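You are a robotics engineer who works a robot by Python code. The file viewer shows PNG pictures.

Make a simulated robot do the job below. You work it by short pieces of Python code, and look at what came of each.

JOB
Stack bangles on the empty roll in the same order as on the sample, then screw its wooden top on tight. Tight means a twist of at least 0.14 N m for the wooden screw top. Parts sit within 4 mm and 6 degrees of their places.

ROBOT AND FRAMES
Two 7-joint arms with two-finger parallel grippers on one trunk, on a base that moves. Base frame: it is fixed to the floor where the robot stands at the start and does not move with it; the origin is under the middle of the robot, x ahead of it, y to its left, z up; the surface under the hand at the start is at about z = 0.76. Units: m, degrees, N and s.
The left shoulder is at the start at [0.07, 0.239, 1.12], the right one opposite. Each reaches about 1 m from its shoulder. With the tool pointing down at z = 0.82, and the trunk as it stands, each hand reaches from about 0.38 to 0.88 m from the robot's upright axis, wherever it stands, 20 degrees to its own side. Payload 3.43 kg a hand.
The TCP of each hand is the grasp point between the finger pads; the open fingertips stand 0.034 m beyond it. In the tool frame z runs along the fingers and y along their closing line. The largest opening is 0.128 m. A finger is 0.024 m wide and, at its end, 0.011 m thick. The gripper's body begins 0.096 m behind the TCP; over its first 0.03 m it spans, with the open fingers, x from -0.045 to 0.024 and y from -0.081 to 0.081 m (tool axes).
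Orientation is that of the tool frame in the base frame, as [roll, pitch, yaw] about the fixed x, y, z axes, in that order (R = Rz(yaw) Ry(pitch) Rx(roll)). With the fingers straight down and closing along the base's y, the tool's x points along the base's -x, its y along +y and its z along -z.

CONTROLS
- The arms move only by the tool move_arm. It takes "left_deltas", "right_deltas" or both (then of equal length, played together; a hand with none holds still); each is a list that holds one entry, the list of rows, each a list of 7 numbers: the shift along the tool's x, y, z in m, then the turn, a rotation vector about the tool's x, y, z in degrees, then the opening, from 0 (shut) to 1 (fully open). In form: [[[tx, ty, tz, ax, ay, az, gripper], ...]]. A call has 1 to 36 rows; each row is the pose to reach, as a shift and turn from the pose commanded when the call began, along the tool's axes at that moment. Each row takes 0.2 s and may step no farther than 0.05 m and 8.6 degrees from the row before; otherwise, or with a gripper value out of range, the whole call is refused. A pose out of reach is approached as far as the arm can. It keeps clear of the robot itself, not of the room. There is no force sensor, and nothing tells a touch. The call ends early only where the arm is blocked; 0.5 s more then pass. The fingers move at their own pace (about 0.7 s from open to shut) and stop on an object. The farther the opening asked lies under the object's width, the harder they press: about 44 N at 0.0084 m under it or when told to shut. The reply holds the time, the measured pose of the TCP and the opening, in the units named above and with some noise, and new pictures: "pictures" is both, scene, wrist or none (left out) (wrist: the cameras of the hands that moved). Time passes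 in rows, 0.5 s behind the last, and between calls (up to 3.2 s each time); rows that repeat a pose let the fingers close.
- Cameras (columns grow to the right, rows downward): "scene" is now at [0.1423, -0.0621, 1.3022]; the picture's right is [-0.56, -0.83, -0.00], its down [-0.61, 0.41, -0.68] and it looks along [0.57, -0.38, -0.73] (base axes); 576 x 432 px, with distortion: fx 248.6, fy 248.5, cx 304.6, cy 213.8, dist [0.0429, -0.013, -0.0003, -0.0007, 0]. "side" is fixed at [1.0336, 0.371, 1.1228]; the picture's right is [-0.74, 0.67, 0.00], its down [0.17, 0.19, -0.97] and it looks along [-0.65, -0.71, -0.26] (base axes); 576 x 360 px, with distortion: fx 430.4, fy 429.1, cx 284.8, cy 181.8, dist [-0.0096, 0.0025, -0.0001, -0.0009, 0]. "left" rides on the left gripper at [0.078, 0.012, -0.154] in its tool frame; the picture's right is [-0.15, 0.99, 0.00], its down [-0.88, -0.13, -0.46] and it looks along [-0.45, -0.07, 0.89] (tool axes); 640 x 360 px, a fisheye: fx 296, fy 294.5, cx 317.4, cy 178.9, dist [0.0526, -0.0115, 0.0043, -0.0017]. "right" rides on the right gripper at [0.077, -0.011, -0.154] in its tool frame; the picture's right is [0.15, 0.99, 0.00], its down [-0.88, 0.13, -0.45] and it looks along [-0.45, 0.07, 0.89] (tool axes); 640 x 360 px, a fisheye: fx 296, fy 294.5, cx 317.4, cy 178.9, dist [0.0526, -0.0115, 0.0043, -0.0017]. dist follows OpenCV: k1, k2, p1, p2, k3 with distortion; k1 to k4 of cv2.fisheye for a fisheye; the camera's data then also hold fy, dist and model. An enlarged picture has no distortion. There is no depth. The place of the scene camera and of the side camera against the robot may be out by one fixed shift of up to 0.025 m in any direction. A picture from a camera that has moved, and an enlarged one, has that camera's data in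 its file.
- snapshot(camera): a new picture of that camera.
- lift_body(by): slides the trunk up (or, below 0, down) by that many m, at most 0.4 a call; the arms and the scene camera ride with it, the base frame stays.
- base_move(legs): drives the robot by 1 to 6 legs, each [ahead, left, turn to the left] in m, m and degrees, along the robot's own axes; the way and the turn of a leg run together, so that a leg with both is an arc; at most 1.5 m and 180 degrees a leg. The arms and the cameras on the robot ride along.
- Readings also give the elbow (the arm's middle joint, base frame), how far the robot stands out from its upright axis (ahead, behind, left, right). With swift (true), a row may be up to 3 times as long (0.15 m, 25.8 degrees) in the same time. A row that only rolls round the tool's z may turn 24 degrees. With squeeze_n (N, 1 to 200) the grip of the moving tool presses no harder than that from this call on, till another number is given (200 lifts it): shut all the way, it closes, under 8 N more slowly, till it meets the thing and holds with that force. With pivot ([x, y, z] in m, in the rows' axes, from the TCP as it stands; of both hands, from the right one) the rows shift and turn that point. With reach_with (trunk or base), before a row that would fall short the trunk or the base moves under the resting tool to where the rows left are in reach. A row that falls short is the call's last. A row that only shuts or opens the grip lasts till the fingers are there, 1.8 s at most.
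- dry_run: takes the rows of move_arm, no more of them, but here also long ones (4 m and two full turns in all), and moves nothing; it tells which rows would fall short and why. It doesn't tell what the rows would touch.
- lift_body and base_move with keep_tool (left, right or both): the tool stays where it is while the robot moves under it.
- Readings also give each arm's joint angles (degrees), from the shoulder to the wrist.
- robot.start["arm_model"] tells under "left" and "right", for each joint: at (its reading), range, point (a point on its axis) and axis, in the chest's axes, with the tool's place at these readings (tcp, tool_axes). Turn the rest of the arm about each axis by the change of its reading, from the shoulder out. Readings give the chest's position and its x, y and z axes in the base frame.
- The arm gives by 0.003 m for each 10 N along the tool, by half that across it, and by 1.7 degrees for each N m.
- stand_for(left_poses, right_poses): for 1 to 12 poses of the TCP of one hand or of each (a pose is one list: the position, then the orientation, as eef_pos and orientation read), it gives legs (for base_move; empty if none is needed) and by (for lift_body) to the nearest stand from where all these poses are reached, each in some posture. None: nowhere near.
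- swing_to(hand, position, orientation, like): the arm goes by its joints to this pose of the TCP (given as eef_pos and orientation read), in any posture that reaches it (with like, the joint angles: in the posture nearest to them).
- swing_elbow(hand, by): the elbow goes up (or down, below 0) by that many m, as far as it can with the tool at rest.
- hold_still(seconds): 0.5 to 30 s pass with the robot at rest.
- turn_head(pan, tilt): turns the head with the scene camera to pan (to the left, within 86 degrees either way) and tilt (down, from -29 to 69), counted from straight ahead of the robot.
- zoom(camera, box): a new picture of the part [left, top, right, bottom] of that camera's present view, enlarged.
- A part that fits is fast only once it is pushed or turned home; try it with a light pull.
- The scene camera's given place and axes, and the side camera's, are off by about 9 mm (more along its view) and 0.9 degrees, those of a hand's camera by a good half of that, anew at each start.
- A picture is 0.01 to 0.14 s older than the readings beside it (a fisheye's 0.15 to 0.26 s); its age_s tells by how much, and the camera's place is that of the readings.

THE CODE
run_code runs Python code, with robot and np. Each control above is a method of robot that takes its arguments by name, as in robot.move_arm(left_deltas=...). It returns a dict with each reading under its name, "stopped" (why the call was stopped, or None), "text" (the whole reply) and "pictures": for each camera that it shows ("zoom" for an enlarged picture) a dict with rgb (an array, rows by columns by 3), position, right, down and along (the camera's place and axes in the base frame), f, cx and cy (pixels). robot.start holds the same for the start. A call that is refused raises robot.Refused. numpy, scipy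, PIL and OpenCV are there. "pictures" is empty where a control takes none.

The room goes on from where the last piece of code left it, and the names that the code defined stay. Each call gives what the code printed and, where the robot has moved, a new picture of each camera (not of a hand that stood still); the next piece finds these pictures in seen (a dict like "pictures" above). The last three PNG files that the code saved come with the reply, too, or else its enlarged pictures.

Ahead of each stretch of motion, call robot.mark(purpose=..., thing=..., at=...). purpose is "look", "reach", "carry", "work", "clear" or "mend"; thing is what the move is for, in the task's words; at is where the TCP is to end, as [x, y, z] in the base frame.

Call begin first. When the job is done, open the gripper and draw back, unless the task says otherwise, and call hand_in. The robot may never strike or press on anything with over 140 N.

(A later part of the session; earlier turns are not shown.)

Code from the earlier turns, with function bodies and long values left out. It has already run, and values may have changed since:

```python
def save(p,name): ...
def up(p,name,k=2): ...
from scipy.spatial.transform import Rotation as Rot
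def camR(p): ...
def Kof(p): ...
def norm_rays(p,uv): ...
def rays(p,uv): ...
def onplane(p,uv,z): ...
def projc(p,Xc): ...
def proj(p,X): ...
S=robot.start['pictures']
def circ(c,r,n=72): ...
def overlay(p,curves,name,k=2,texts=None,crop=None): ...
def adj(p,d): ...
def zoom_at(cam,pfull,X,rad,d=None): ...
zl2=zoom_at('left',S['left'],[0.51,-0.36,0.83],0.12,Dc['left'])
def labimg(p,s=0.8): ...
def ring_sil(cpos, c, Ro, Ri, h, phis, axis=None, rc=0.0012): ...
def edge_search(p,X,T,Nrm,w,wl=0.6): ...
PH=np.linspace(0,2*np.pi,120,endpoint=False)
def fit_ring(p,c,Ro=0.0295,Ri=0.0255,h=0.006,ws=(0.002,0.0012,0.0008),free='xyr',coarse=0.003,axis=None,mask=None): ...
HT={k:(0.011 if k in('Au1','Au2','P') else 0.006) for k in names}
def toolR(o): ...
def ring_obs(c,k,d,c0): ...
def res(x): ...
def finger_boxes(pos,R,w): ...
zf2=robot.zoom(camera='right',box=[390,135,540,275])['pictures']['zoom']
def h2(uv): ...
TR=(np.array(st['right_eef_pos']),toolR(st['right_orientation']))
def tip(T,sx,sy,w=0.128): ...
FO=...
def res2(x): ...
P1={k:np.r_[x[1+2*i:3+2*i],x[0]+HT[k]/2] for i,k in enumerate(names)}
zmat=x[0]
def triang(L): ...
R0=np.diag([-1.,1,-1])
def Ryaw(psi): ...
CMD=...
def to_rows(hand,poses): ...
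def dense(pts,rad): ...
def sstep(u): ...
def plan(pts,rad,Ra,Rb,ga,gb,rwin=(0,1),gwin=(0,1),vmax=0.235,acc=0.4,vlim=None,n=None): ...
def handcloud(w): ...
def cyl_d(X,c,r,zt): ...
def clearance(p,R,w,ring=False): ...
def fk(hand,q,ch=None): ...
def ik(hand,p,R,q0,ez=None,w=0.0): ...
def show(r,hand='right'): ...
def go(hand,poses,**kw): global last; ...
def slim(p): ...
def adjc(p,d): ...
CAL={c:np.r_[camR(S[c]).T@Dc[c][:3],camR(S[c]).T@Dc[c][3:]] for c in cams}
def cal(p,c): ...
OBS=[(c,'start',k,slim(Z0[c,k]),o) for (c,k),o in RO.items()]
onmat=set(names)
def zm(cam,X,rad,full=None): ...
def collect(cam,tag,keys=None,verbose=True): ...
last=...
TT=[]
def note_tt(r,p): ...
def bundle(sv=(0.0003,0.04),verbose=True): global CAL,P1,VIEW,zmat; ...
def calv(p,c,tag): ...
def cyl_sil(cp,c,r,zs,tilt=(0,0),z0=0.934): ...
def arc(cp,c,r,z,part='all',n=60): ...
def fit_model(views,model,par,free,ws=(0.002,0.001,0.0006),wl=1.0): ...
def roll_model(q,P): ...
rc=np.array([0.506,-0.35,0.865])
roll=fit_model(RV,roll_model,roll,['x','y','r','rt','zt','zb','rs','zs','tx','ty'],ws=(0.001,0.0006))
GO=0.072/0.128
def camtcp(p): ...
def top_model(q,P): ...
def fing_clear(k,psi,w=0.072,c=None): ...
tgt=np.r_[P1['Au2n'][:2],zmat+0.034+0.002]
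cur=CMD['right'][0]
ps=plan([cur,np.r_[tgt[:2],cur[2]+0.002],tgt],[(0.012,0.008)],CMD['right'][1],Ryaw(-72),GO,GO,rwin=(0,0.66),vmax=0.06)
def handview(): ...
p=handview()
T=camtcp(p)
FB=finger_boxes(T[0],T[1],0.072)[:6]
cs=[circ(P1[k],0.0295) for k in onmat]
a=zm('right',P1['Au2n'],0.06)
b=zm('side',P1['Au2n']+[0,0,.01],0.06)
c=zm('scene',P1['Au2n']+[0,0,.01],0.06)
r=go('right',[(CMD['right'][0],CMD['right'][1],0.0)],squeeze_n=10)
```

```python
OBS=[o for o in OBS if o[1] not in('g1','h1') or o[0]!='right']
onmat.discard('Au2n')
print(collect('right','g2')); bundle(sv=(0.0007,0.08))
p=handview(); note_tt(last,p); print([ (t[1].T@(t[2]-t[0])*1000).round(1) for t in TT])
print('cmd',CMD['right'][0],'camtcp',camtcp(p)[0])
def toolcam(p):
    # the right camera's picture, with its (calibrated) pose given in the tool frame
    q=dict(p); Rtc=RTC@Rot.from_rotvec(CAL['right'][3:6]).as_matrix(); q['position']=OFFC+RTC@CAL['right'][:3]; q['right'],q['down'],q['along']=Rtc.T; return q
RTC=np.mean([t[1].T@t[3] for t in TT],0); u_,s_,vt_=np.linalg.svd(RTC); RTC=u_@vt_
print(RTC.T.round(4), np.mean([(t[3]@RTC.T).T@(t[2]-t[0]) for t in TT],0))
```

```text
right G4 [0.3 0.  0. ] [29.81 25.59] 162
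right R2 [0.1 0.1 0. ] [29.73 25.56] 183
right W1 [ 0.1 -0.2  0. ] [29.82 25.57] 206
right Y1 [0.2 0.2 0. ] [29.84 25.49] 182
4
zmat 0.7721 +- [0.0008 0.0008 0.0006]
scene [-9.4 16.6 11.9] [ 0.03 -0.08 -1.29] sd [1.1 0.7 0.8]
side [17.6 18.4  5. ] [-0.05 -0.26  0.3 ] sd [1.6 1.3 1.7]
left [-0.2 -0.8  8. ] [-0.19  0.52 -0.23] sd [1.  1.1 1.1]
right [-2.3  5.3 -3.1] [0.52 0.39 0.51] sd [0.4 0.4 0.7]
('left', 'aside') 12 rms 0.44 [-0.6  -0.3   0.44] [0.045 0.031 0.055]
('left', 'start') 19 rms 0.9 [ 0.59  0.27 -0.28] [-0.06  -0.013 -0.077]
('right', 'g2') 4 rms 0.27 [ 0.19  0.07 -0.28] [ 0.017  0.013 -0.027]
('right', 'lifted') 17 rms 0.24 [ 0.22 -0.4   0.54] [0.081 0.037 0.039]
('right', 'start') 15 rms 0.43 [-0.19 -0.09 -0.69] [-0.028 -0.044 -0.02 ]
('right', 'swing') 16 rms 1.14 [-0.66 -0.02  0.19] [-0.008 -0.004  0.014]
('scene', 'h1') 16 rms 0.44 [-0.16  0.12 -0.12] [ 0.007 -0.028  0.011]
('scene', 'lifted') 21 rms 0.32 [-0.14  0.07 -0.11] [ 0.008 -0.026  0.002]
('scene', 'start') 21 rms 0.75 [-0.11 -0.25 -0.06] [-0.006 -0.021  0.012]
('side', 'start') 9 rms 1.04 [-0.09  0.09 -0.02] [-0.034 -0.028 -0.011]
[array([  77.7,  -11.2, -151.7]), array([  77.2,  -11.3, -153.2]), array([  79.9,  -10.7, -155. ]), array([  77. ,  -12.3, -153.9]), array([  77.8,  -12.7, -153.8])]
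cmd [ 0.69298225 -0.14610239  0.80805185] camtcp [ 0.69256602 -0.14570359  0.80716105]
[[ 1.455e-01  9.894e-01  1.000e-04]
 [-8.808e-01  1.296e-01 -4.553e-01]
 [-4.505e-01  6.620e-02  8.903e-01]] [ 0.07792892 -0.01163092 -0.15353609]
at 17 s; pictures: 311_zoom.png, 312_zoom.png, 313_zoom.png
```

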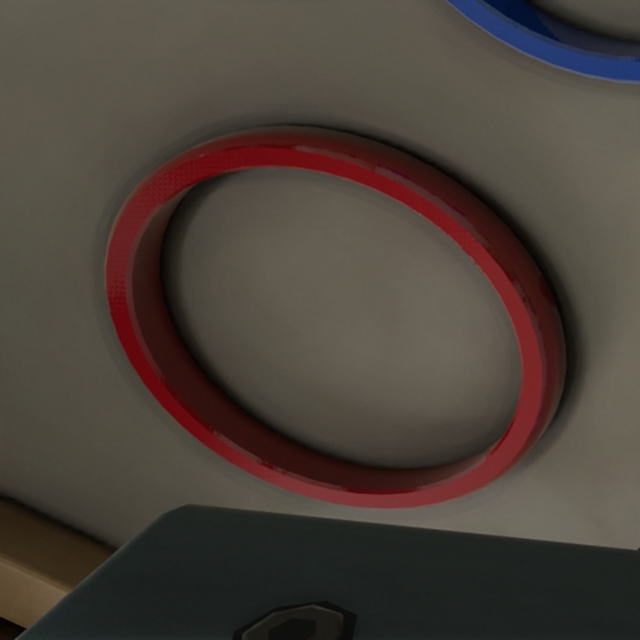

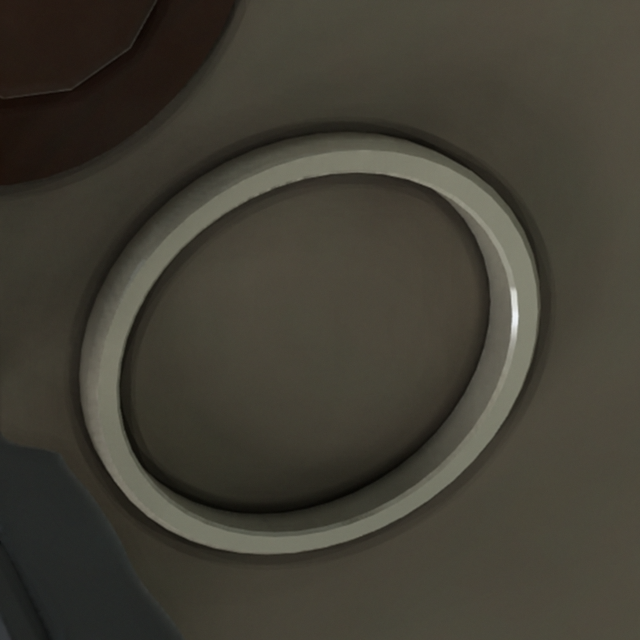

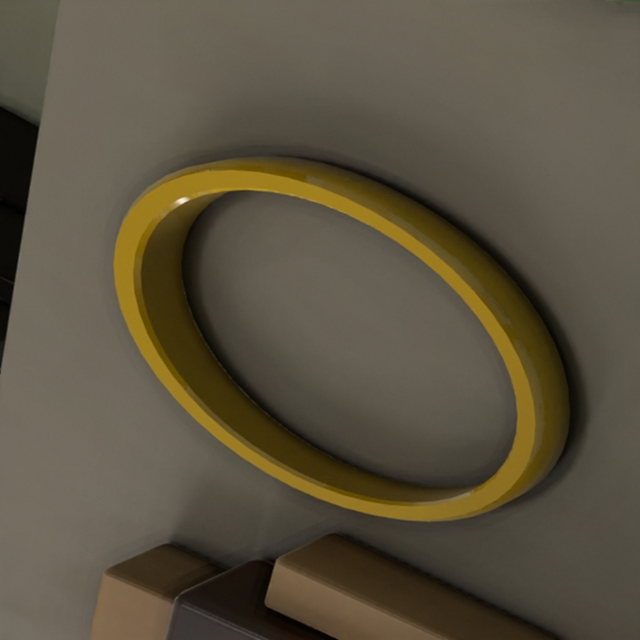

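```python
OFFC=np.array([0.0774,-0.0113,-0.1537])
def camtcp(p):
    R=camR(p)@RTC.T; return np.array(p['position'])-R@OFFC,R
TR2=camtcp(S['right']); print(TR2[0]-TR[0])
FOB=[]
for c_,p_,X_,uv_ in FO:
    if np.linalg.norm(X_-TR[0])<0.1: X_=TR2[0]+TR2[1]@(TR[1].T@(X_-TR[0]))
    FOB.append((c_,slim(p_),X_,h2(uv_)))
bundle(sv=(0.0005,0.06))
RO_,RI_=0.02975,0.0255
def ring_model(h):
    def m(q,P):
        cp=np.array(q['position']); ax=np.array([P['tx'],P['ty'],1.]); c=[P['x'],P['y'],P['z']]
        (Xo,To,No,_,_),(Xi,Ti,Ni,_,_)=ring_sil(cp,c,P['Ro'],P['Ri'],h,PH,ax)
        mo=P.get('mo',np.ones(len(PH),bool)); mi=P.get('mi',np.ones(len(PH),bool))
        return np.r_[Xo[mo],Xi[mi]],np.r_[To[mo],Ti[mi]],np.r_[No[mo],Ni[mi]]
    return m
def inhand(h,z0=None,free=('x','y','z'),x0=0.0,pic=None,name=None):
    z=pic or robot.zoom(camera='right',box=[258,90,382,214])['pictures']['zoom']; q=toolcam(z)
    P=dict(x=x0,y=0.,z=z0 or 0.0335-h/2,tx=0.,ty=0.,Ro=RO_,Ri=RI_,mo=np.abs(np.cos(PH))>0.35,mi=np.abs(np.cos(PH))>0.35)
    r=fit_ring(q,[P['x'],P['y'],P['z']],RO_,RI_,h,free='xy',coarse=0.003,mask=lambda X,j:np.abs(np.cos(PH))>0.35); P['x'],P['y']=r['c'][:2]
    P=fit_model([q],ring_model(h),P,list(free),ws=(0.001,0.0006,0.0004),wl=0.6)
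    if name: overlay(q,[X[None] for X in ring_model(h)(q,P)[0]],name)
    return P
def fmt(P): return {k:round(float(v)*(1000 if k not in('n','med','tx','ty') else 57.3 if k[0]=='t' else 1),2) for k,v in P.items() if np.isscalar(v)}
p=handview(); T=camtcp(p); print('tcp',T[0],'ring z in tool from mat',T[0][2]-zmat-0.0055)
print(fmt(inhand(0.011,name='a.png'))); print(fmt(inhand(0.011,T[0][2]-zmat-0.0055,free=('x','y','Ro','Ri'))));print(fmt(inhand(0.011,free=('x','y','z','tx','ty'))))
RV=[adjc(q,-CAL0) for q,CAL0 in []]
```

```text
[-4.96584771e-04  3.13867146e-05 -2.06653486e-03]
zmat 0.7706 +- [0.0007 0.0006 0.0005]
scene [-9.5 17.7 11.9] [ 0.02 -0.1  -1.25] sd [1.  0.7 0.8]
side [17.4 18.9  4.1] [-0.11 -0.22  0.26] sd [1.5 1.3 1.5]
left [ 0.4 -1.3  8.7] [-0.18  0.53 -0.2 ] sd [0.8 0.9 0.9]
right [-2.2  4.1 -2.3] [0.51 0.38 0.54] sd [0.4 0.4 0.6]
('left', 'aside') 12 rms 0.46 [-0.29 -0.28  0.3 ] [0.045 0.024 0.057]
('left', 'start') 19 rms 0.91 [ 0.3   0.25 -0.22] [-0.055 -0.014 -0.073]
('right', 'g2') 4 rms 0.27 [ 0.12  0.18 -0.22] [ 0.007  0.012 -0.029]
('right', 'lifted') 17 rms 0.25 [ 0.31 -0.36  0.38] [0.076 0.04  0.04 ]
('right', 'start') 15 rms 0.46 [-0.13 -0.02 -0.71] [-0.027 -0.036 -0.018]
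('right', 'swing') 16 rms 1.18 [-0.43  0.18  0.12] [-0.02  -0.008  0.015]
('scene', 'h1') 16 rms 0.45 [-0.07  0.11 -0.1 ] [ 0.003 -0.01  -0.003]
('scene', 'lifted') 21 rms 0.33 [-0.06  0.08 -0.09] [ 0.006 -0.006 -0.012]
('scene', 'start') 21 rms 0.75 [-0.06 -0.1   0.01] [-0.004 -0.001 -0.004]
('side', 'start') 9 rms 1.08 [-0.05  0.19  0.02] [-0.022 -0.023 -0.001]
tcp [ 0.69208832 -0.14530322  0.80699484] ring z in tool from mat 0.03092745958878946
{'x': -0.02, 'y': -0.1, 'z': 29.55, 'tx': 0.0, 'ty': 0.0, 'Ro': 29.75, 'Ri': 25.5, 'med': 0.06, 'n': 186.0}
{'x': -0.57, 'y': -0.0, 'z': 30.93, 'tx': 0.0, 'ty': 0.0, 'Ro': 29.95, 'Ri': 25.7, 'med': 0.06, 'n': 186.0}
{'x': 0.02, 'y': -0.11, 'z': 29.41, 'tx': 0.16, 'ty': -0.05, 'Ro': 29.75, 'Ri': 25.5, 'med': 0.06, 'n': 187.0}
at 17 s; pictures: a.png
```

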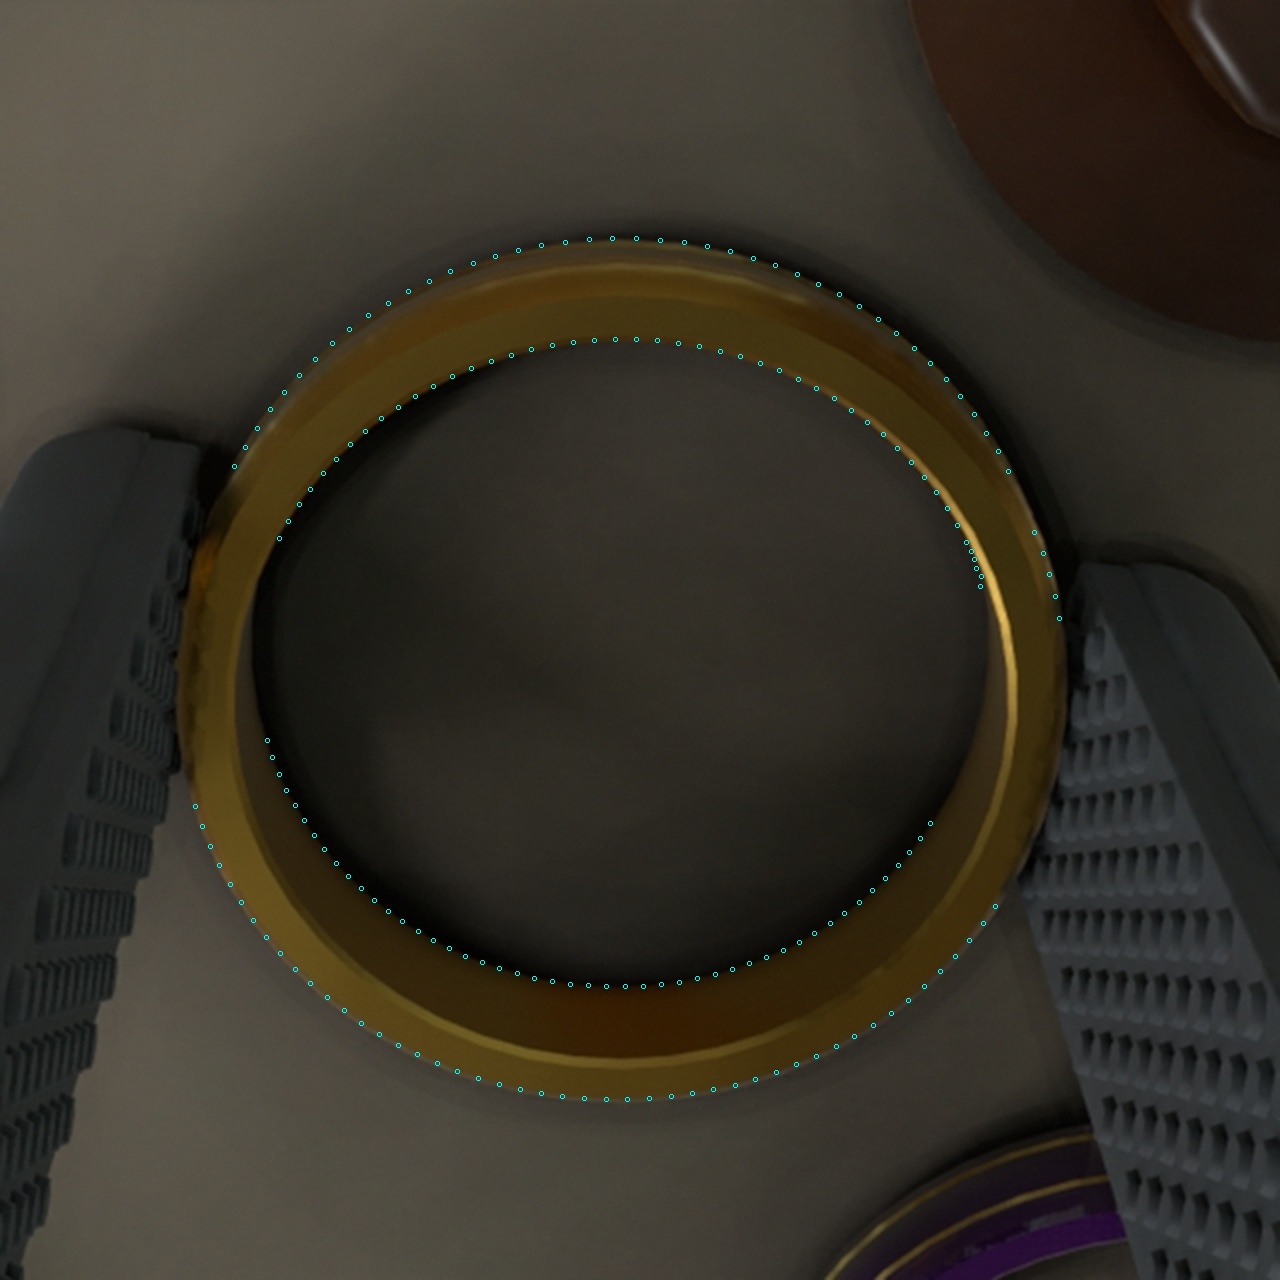

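```python
RO_,RI_=0.02995,0.0257
RV=[calv(zm('scene',rc,0.16),'scene','h1'),calv(zm('side',rc,0.2),'side','start'),calv(zl2,'left','start'),calv(zf2,'right','start')]
roll=fit_model(RV,roll_model,{**roll,'tx':0,'ty':0},['x','y','r','rt','zt','zb','rs','zs'],ws=(0.002,0.001,0.0006)); print(fmt(roll))
stud=np.array([roll['x'],roll['y'],roll['zs']])
PSI=-25
def endslow(d=0.004,v=0.018): return lambda D,s,L: np.where(L-s<d,v,1.0)
def carry_plan(off,h,psi=PSI,zb=None):
    # off: ring centre in the tool frame
    R=Ryaw(psi); cur=CMD['right'][0]; zb=zb or roll['zt']+0.003
    end=np.r_[roll['x'],roll['y'],zb+h/2]-R@off; zt=end[2]+0.034
    dist=np.linalg.norm(end[:2]-cur[:2])
    for r1,r2 in [(0.19,0.5*dist),(0.15,0.5*dist),(0.12,0.4*dist),(0.09,0.35*dist),(0.06,0.3*dist),(0.03,0.2*dist)]:
        pts=[cur,np.r_[cur[:2],zt],np.r_[end[:2],zt],end]; rad=[(r1,r2),(0.045,0.022)]
        kw=dict(rwin=RW,vlim=endslow())
        fine=plan(pts,rad,CMD['right'][1],R,0,0,n=70,**kw)
        cl=[clearance(p,Rr,0.06,True) for p,Rr,g in fine]
        m0=min(min(v) for v in cl[0].values())
        m=min(min(min(v) for v in c.values()) for c,(p,_,_) in zip(cl,fine) if np.linalg.norm(p[:2]-end[:2])>0.008)
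        if m>min(0.014,m0-0.002): break
    ps=plan(pts,rad,CMD['right'][1],R,0,0,**kw); print('carry rows',len(ps),'clear',round(m,4),'r',r1)
    return ps
RW=(0.1,0.85)
P=inhand(0.011); print(fmt(P)); off=np.array([P['x'],P['y'],P['z']])
ps=carry_plan(off,0.011)
for p,R,g in ps: print(p.round(4))
print(robot.dry_run(right_deltas=[to_rows('right',ps)])['text'])
robot.mark(purpose='carry',thing='gold bangle',at=ps[-1][0].round(4).tolist())
r=go('right',ps)
```

```text
{'x': 505.95, 'y': -349.86, 'r': 24.7, 'rt': 18.56, 'zt': 932.73, 'zb': 784.12, 'rs': 4.01, 'zs': 944.1, 'tx': 0.0, 'ty': 0.0, 'med': 0.14, 'n': 396.0}
{'x': -0.57, 'y': -0.0, 'z': 30.92, 'tx': 0.0, 'ty': 0.0, 'Ro': 29.95, 'Ri': 25.7, 'med': 0.06, 'n': 186.0}
carry rows 14 clear 0.0244 r 0.19
[ 0.693  -0.1461  0.8188]
[ 0.6924 -0.1467  0.8446]
[ 0.6891 -0.1503  0.8853]
[ 0.6805 -0.1596  0.9294]
[ 0.6654 -0.1761  0.9664]
[ 0.6454 -0.1977  0.9904]
[ 0.6214 -0.2238  1.0031]
[ 0.5926 -0.255   1.0061]
[ 0.5615 -0.2888  1.0061]
[ 0.5333 -0.3194  1.0061]
[ 0.5129 -0.3415  1.0005]
[ 0.5055 -0.3496  0.9849]
[ 0.5054 -0.3496  0.9756]
[ 0.5054 -0.3496  0.9721]
every row is in reach
t 21.3 stop None pos [0.5056, -0.3506, 0.9716] ori [180.0, 0.1, 155.1] w 0.0591
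   q [75.3, 63.3, -72.5, 120.4, 86.2, -96.9, 80.7] elbow [0.2829, -0.6102, 1.1735] chest [0.0051, -0.0004, 1.2175]
   err mm [ 0.2 -1.  -0.5] deg [-0.04 -0.09  0.1 ]
at 21 s; pictures: scene, right, side, 320_zoom.png, 322_zoom.png, 323_zoom.png
```

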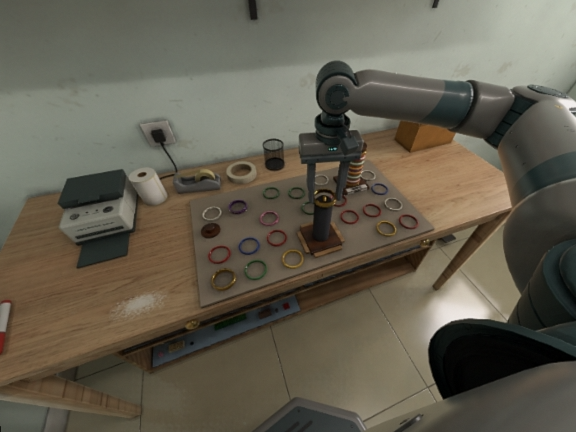

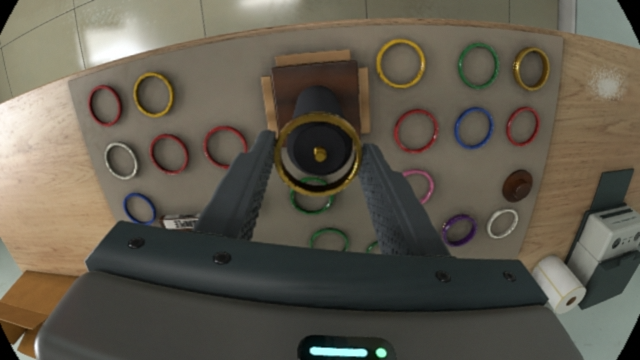

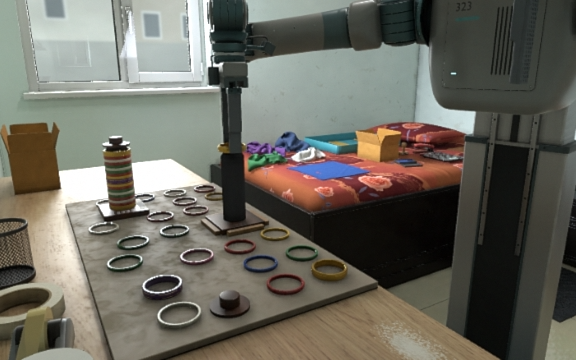

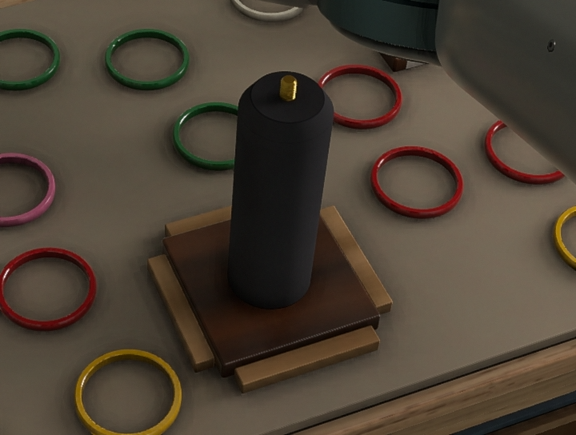

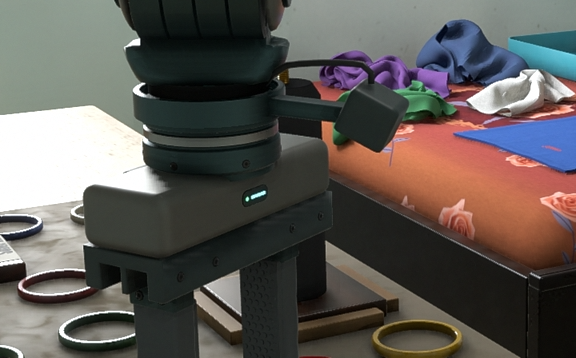

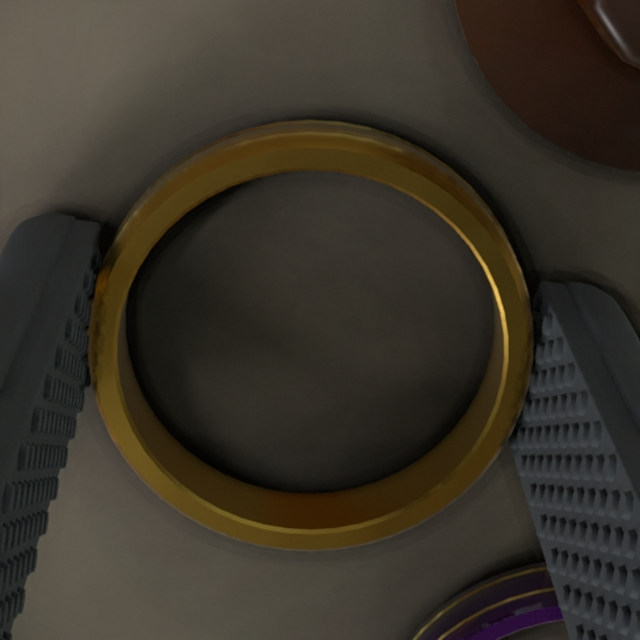

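```python
def top_face_model(q,P):
    cp=np.array(q['position']); c=[P['x'],P['y']]
    F=[arc(cp,c,roll['rt'],P['zt'],n=80),cyl_sil(cp,c,0.004,np.linspace(P['zt']+.003,P['zt']+.009,6)),arc(cp,c,0.0032,P['zt']+0.0114,'far',24)]
    return [np.concatenate(t) for t in zip(*F)]
def align(h,pics=True):
    z=robot.zoom(camera='right',box=[258,90,382,214])['pictures']['zoom']; T=camtcp(z); q=cal(z,'right')
    P=inhand(h,pic=z); Pt=inhand(h,pic=z,free=('x','y','z','tx','ty'))
    cw=T[0]+T[1]@np.array([P['x'],P['y'],P['z']])
    F=fit_model([q],top_face_model,dict(x=roll['x'],y=roll['y'],zt=roll['zt']),['x','y'],ws=(0.002,0.001,0.0005))
    F3=fit_model([q],top_face_model,F,['x','y','zt'],ws=(0.0005,))
    print('inhand',fmt(P),'tilt',round(Pt['tx']*57.3,1),round(Pt['ty']*57.3,1))
    print('camtcp-cmd',((T[0]-CMD['right'][0])*1000).round(2),'rot',np.degrees(Rot.from_matrix(T[1]@CMD['right'][1].T).as_rotvec()).round(2))
    print('hand cam: ring',(cw*1000).round(2),'roll',fmt(F),fmt(F3),' ring-roll',((cw[:2]-[F['x'],F['y']])*1000).round(2))
    out=dict(ring=cw,roll=F,P=P,T=T)
    qs=cal(zm('scene',cw-[0,0,.012],0.055),'scene'); qd=calv(zm('side',cw-[0,0,.012],0.055),'side','start')
    def shaft(q,P): return cyl_sil(np.array(q['position']),[P['x'],P['y']],roll['r'],np.linspace(0.895,0.918,24))
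    B=fit_model([qs,qd],shaft,dict(x=roll['x'],y=roll['y']),['x','y'],ws=(0.002,0.001,0.0005))
    G=fit_model([qs,qd],ring_model(h),dict(x=cw[0],y=cw[1],z=cw[2],tx=0,ty=0,Ro=RO_-.0002,Ri=RI_),['x','y','z'],ws=(0.002,0.001,0.0005),wl=0.6)
    print('fixed cams: roll',fmt(B),'ring',fmt(G),' ring-roll',np.round([(G['x']-B['x'])*1000,(G['y']-B['y'])*1000],2))
    if pics:
        overlay(q,[X[None] for X in top_face_model(q,F)[0]]+[(T[0]+T[1]@X)[None] for X in ring_model(h)(toolcam(z),P)[0]],'a.png')
        overlay(qs,[X[None] for X in shaft(qs,B)[0]]+[X[None] for X in ring_model(h)(qs,G)[0][::2]],'b.png')
        overlay(qd,[X[None] for X in shaft(qd,B)[0]]+[X[None] for X in ring_model(h)(qd,G)[0][::2]],'c.png')
    return out
A=align(0.011)
```

```text
inhand {'x': -0.65, 'y': 0.01, 'z': 31.02, 'tx': 0.0, 'ty': 0.0, 'Ro': 29.95, 'Ri': 25.7, 'med': 0.06, 'n': 183.0} tilt 0.4 0.0
camtcp-cmd [-1.7   0.14 -0.53] rot [ 0.01 -0.01  0.21]
hand cam: ring [ 504.35 -349.73  940.59] roll {'x': 506.51, 'y': -348.81, 'zt': 932.73, 'med': 0.13, 'n': 32.0} {'x': 506.1, 'y': -348.67, 'zt': 933.52, 'med': 0.1, 'n': 30.0}  ring-roll [-2.16 -0.92]
fixed cams: roll {'x': 505.76, 'y': -349.89, 'med': 0.04, 'n': 86.0} ring {'x': 504.92, 'y': -350.64, 'z': 940.91, 'tx': 0.0, 'ty': 0.0, 'Ro': 29.75, 'Ri': 25.7, 'med': 0.09, 'n': 238.0}  ring-roll [-0.84 -0.75]
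at 21 s; pictures: a.png, b.png, c.png
```

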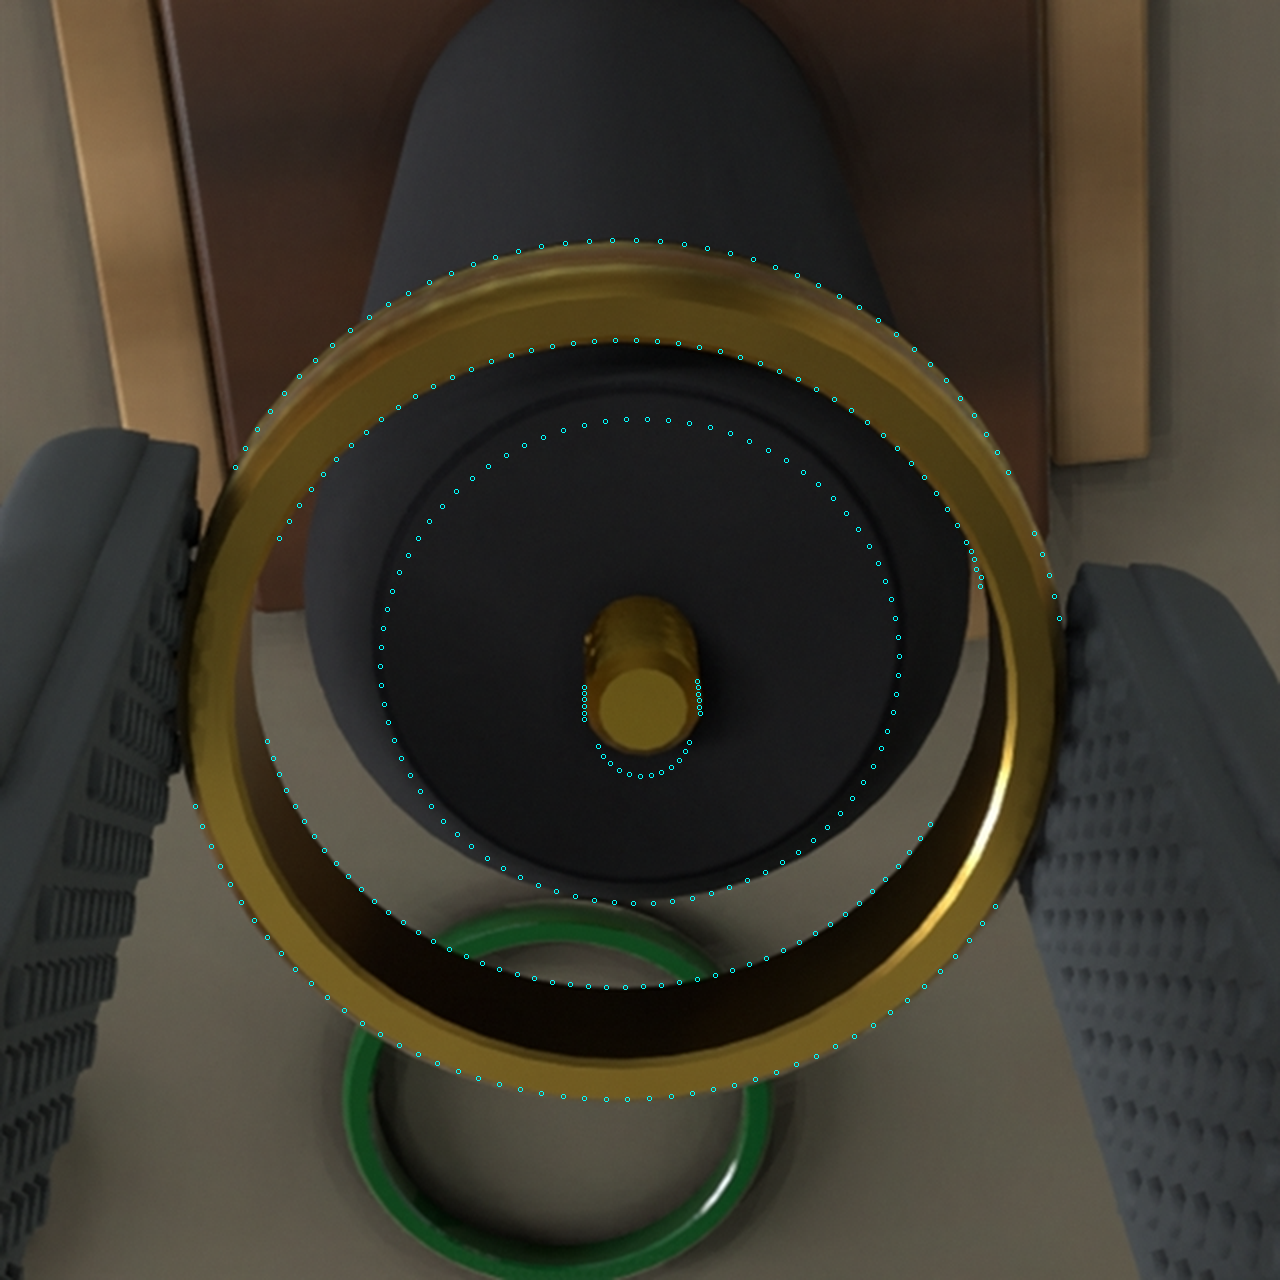

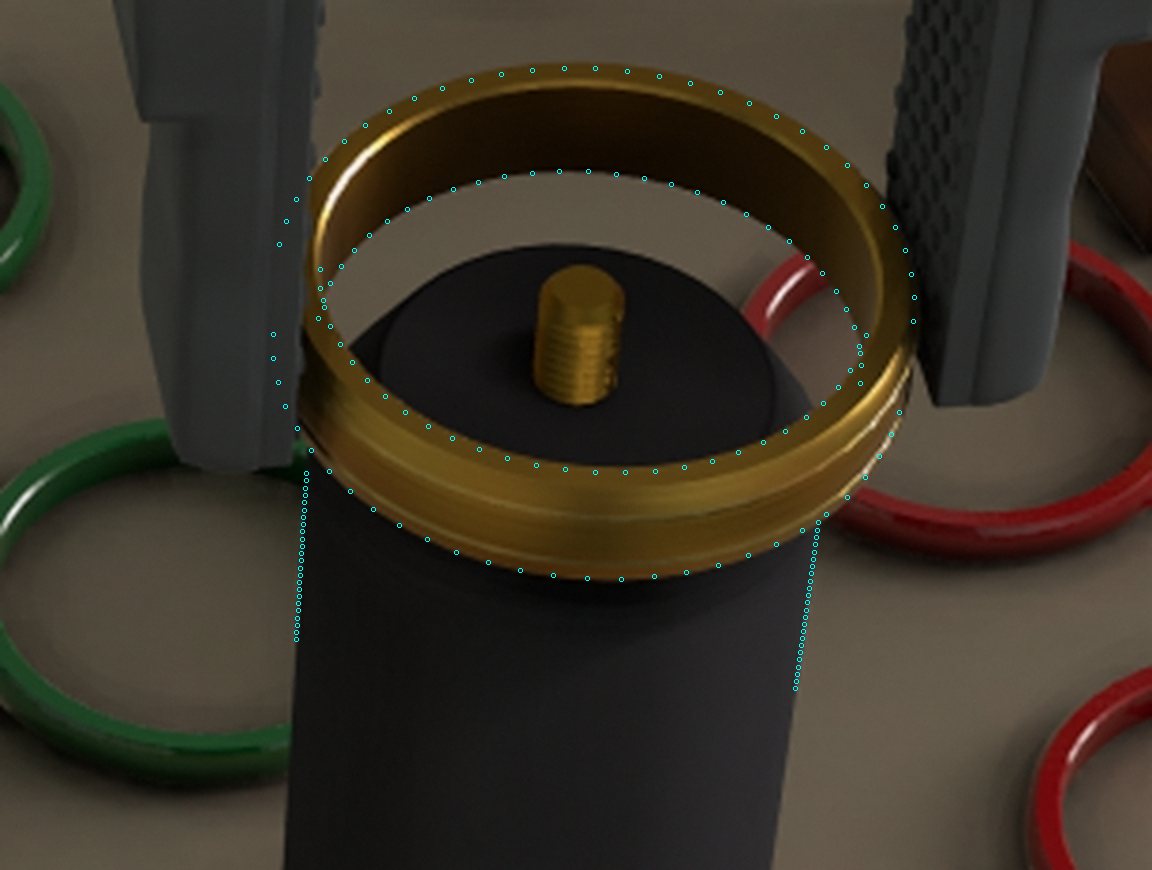

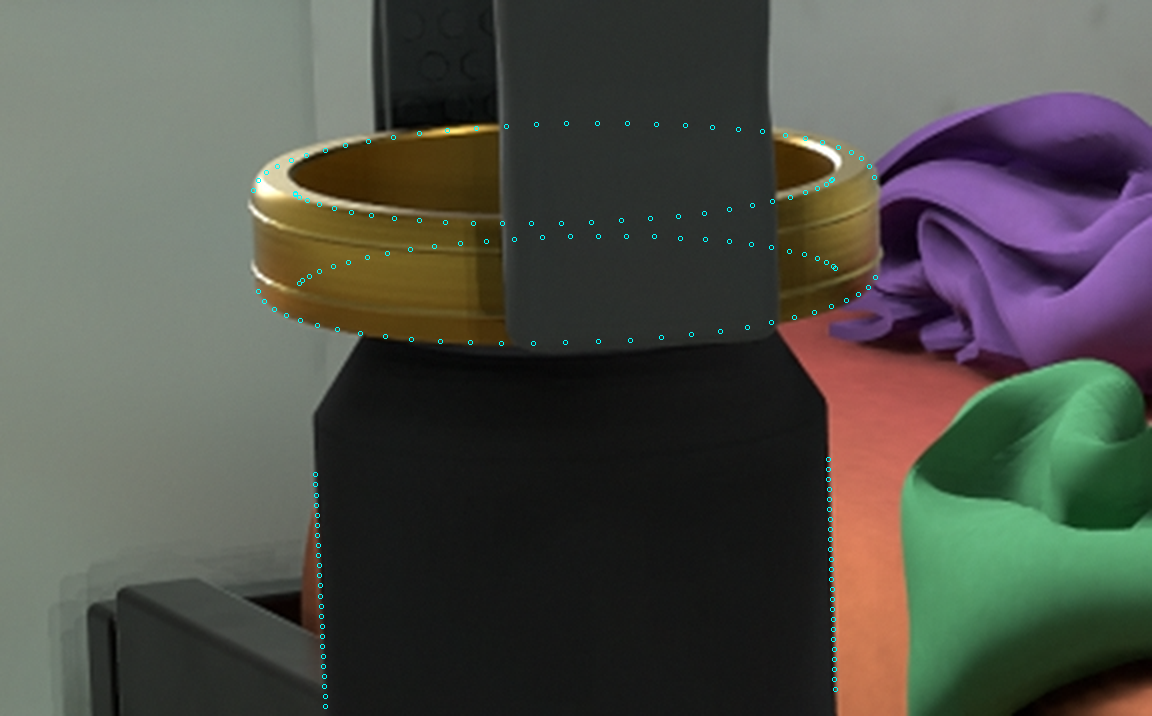

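```python
for k in HT: HT[k]=0.012 if HT[k]>0.01 else 0.0063
cur=CMD['right'][0]; cor=np.array([0.0008,0.0008,0])
end=cur+cor; end[2]=0.905
ps=plan([cur,cur+cor-[0,0,0.006],end],[0.001],CMD['right'][1],CMD['right'][1],0,0,vmax=0.07,acc=0.2,vlim=endslow(0.003))
print([round(p[2],4) for p,_,_ in ps])
robot.mark(purpose='carry',thing='gold bangle',at=[*end[:2].round(4),0.852])
r=go('right',ps)
def shaft_at(z0,z1): return lambda q,P: cyl_sil(np.array(q['position']),[P['x'],P['y']],roll['r'],np.linspace(z0,z1,24))
def align2(h,off,zs=None,pics=True,tilt=False):
    cw=CMD['right'][0]+CMD['right'][1]@off
    qs=cal(zm('scene',cw-[0,0,.012],0.055),'scene'); qd=calv(zm('side',cw-[0,0,.012],0.055),'side','start')
    sh=shaft_at(*(zs or (min(cw[2],0.94)-0.045,min(cw[2],0.94)-0.022)))
    B=fit_model([qs,qd],sh,dict(x=roll['x'],y=roll['y']),['x','y'],ws=(0.002,0.001,0.0005))
    G=fit_model([qs,qd],ring_model(h),dict(x=cw[0],y=cw[1],z=cw[2],tx=0,ty=0,Ro=RO_-.0002,Ri=RI_),['x','y','z']+(['tx','ty'] if tilt else []),ws=(0.002,0.001,0.0005),wl=0.6)
    e=np.array([G['x']-B['x'],G['y']-B['y']])
    print('roll',fmt(B),'ring',fmt(G),'\n ring-roll',(e*1000).round(2),'ring-cmd',((np.array([G['x'],G['y'],G['z']])-cw)*1000).round(2))
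    if pics:
        overlay(qs,[X[None] for X in sh(qs,B)[0]]+[X[None] for X in ring_model(h)(qs,G)[0][::2]],'b.png')
        overlay(qd,[X[None] for X in sh(qd,B)[0]]+[X[None] for X in ring_model(h)(qd,G)[0][::2]],'c.png')
    return e,G,B
P=inhand(0.012,free=('x','y','z','tx','ty'),name='a.png'); print(fmt(P))
e,G,B=align2(0.012,off,tilt=True)
```

```text
[np.float64(0.966), np.float64(0.9539), np.float64(0.941), np.float64(0.928), np.float64(0.9161), np.float64(0.9086), np.float64(0.905)]
t 23.1 stop None pos [0.5055, -0.3489, 0.9064] ori [180.0, 0.1, 155.1] w 0.0591
   q [69.8, 62.8, -76.6, 119.1, 79.5, -90.3, 80.0] elbow [0.2861, -0.6074, 1.1493] chest [0.0048, -0.0004, 1.2174]
   err mm [-0.7 -0.1  1.4] deg [-0.04 -0.09  0.1 ]
{'x': 1.22, 'y': -0.35, 'z': 22.0, 'tx': -4.89, 'ty': 1.02, 'Ro': 29.95, 'Ri': 25.7, 'med': 0.03, 'n': 86.0}
roll {'x': 505.76, 'y': -349.98, 'med': 0.05, 'n': 70.0} ring {'x': 505.62, 'y': -349.17, 'z': 875.11, 'tx': -0.1, 'ty': 0.16, 'Ro': 29.75, 'Ri': 25.7, 'med': 0.1, 'n': 194.0} 
 ring-roll [-0.14  0.81] ring-cmd [-1.13 -0.11  1.03]
at 23 s; pictures: scene, right, side, a.png, b.png, c.png
```

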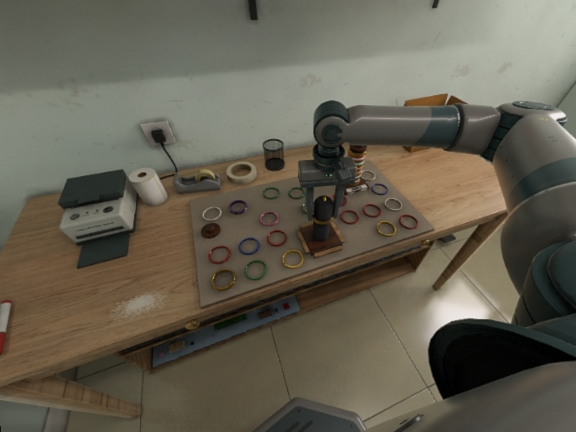

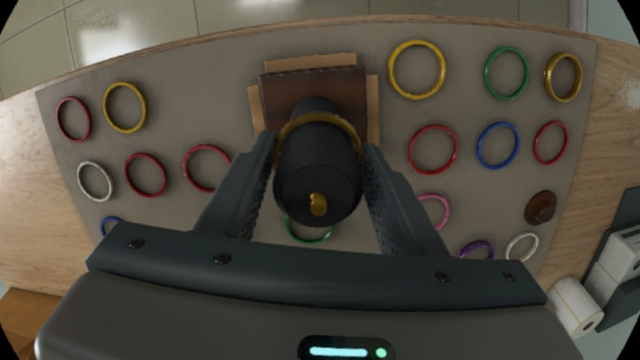

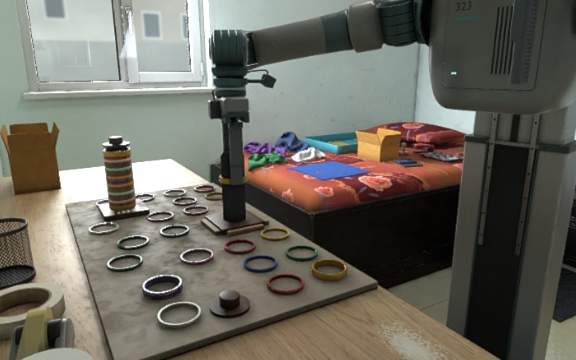

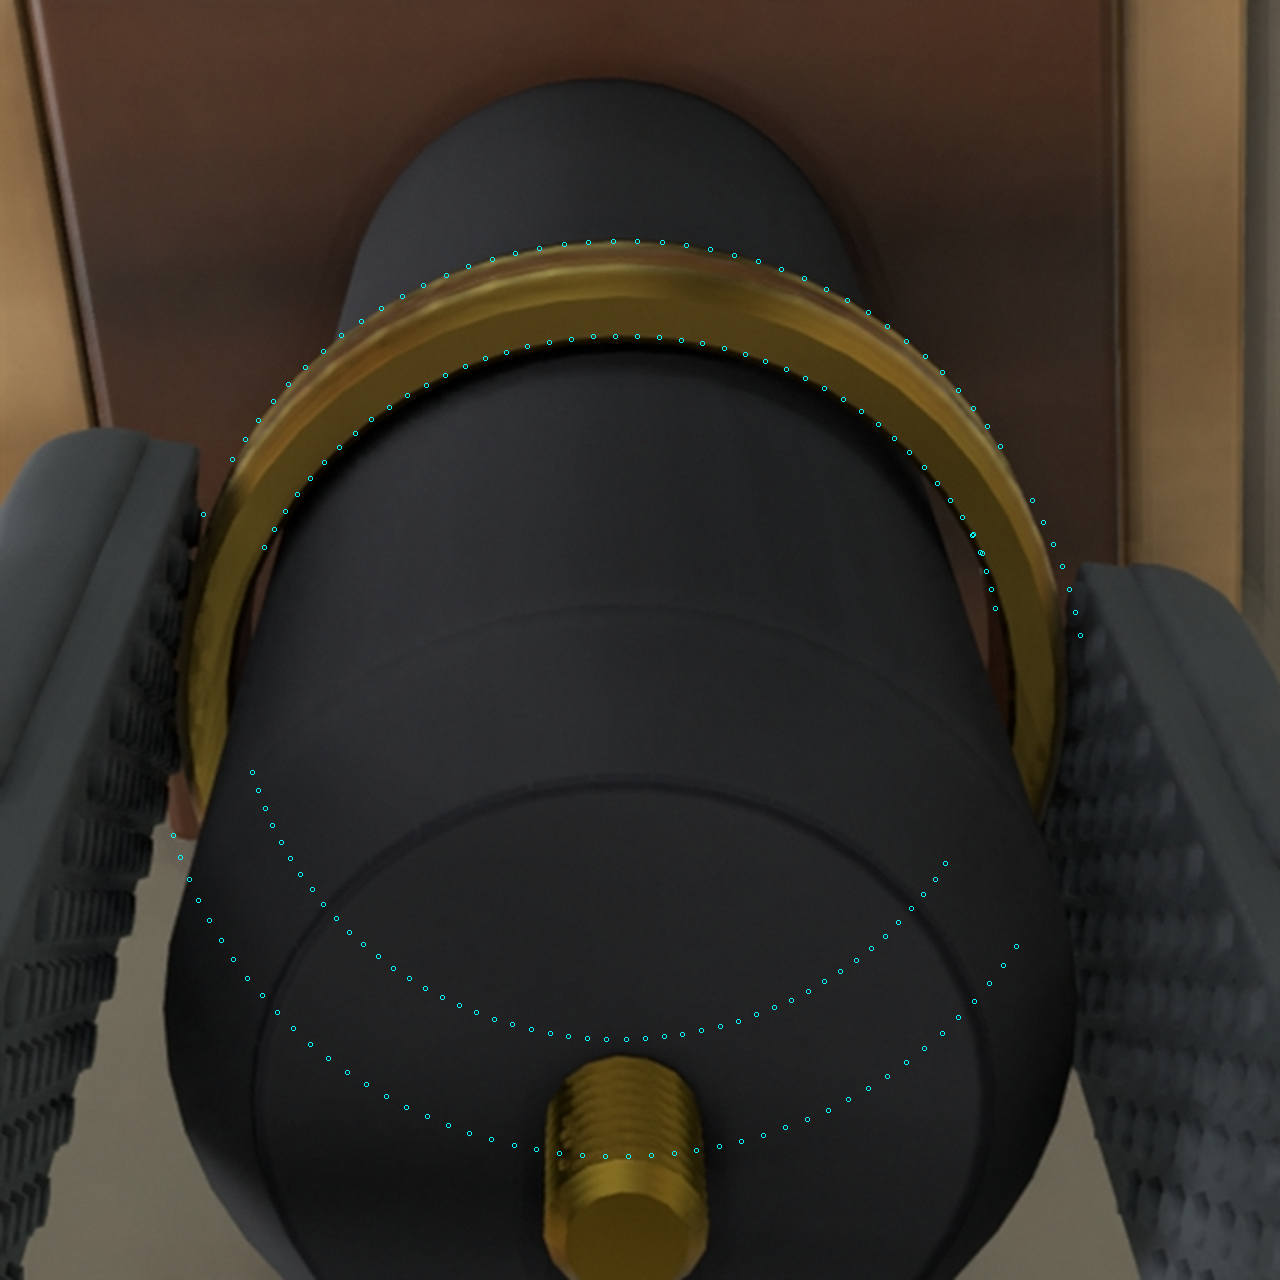

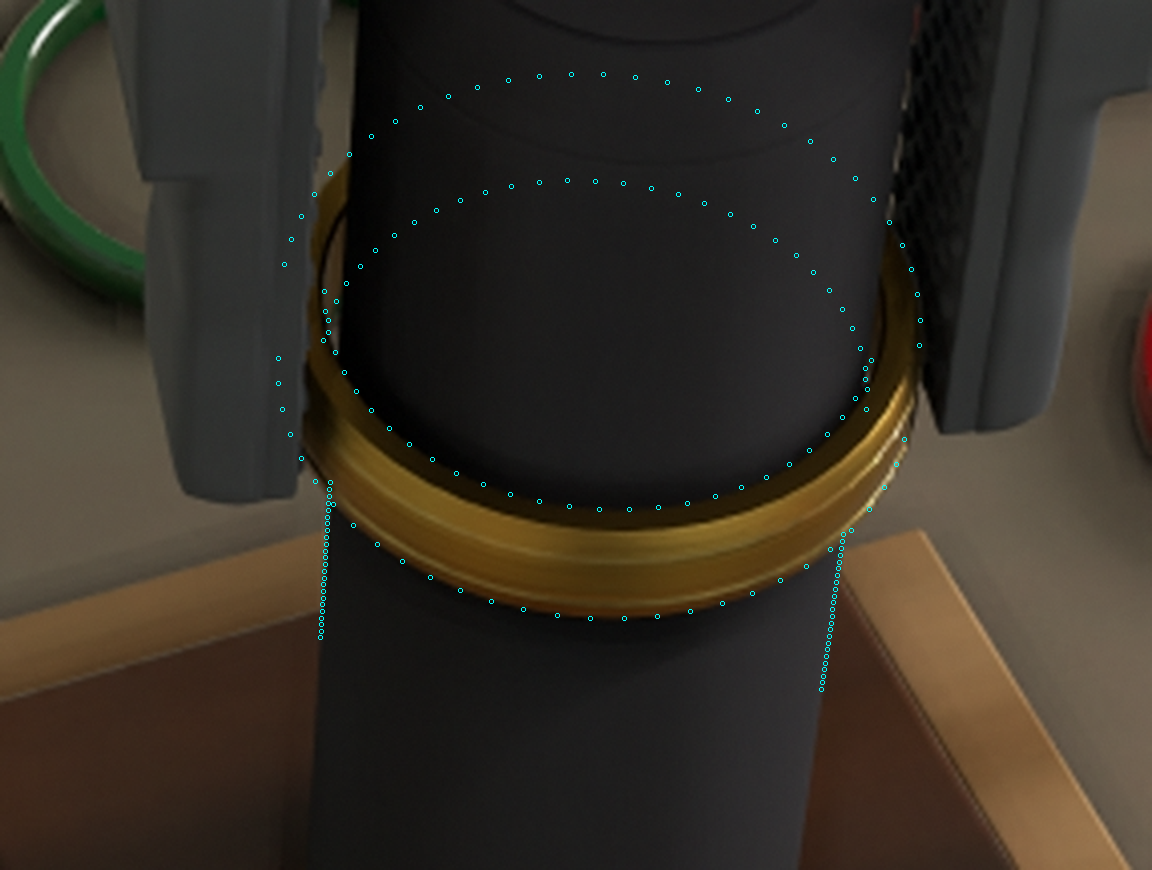

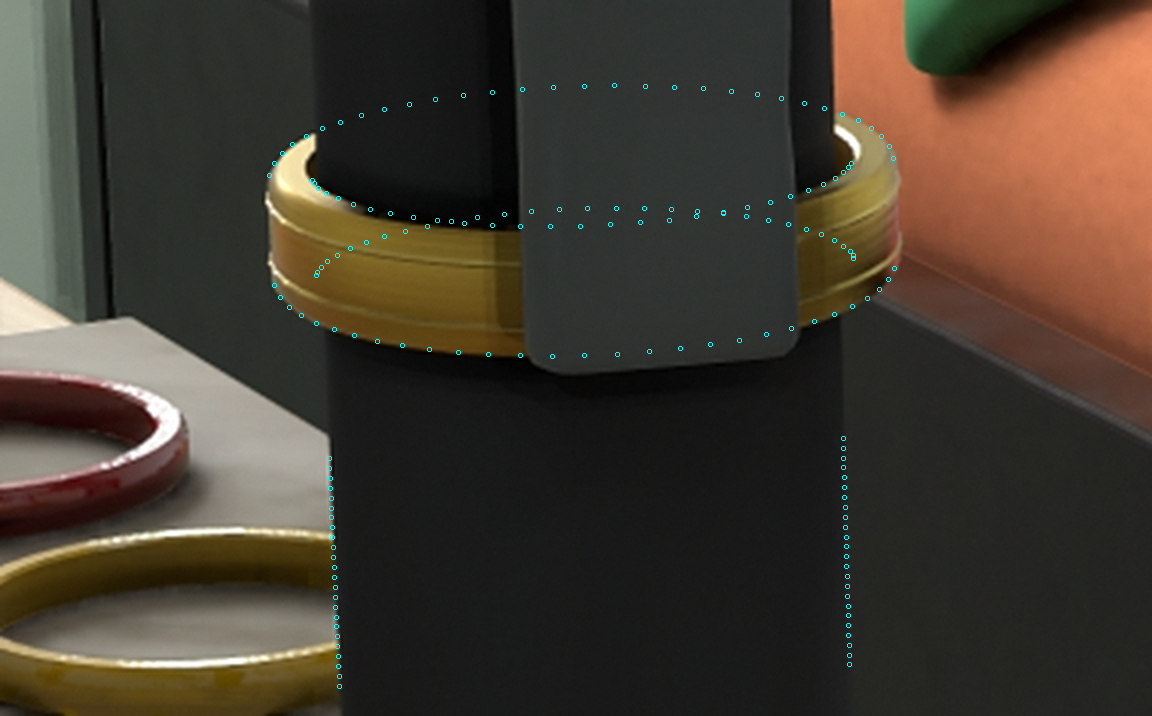

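```python
ZMIN=0.852
cur=CMD['right'][0]; end=cur+[0.0001,-0.0005,0]; end[2]=ZMIN
ps=plan([cur,np.r_[end[:2],cur[2]-0.008],end],[0.001],CMD['right'][1],CMD['right'][1],0,0,vmax=0.07,acc=0.2,vlim=endslow(0.003))
robot.mark(purpose='carry',thing='gold bangle',at=end.round(4).tolist())
r=go('right',ps)
e,G,B=align2(0.012,off,zs=(0.84,0.87),tilt=True)
z=zm('side',[0.506,-0.35,0.945],0.07); up(z,'a.png')
```

```text
t 24.7 stop None pos [0.5057, -0.3492, 0.8525] ori [180.0, 0.1, 155.2] w 0.0591
   q [64.5, 61.9, -78.4, 116.7, 74.2, -85.4, 79.1] elbow [0.2807, -0.6046, 1.1224] chest [0.0048, -0.0005, 1.2174]
   err mm [-0.6  0.1  0.5] deg [-0.04 -0.09  0.2 ]
roll {'x': 505.89, 'y': -349.83, 'med': 0.03, 'n': 50.0} ring {'x': 505.42, 'y': -349.92, 'z': 820.9, 'tx': -0.21, 'ty': 0.0, 'Ro': 29.75, 'Ri': 25.7, 'med': 0.1, 'n': 178.0} 
 ring-roll [-0.47 -0.09] ring-cmd [-1.44 -0.36 -0.18]
at 25 s; pictures: scene, right, side, b.png, c.png, a.png
```

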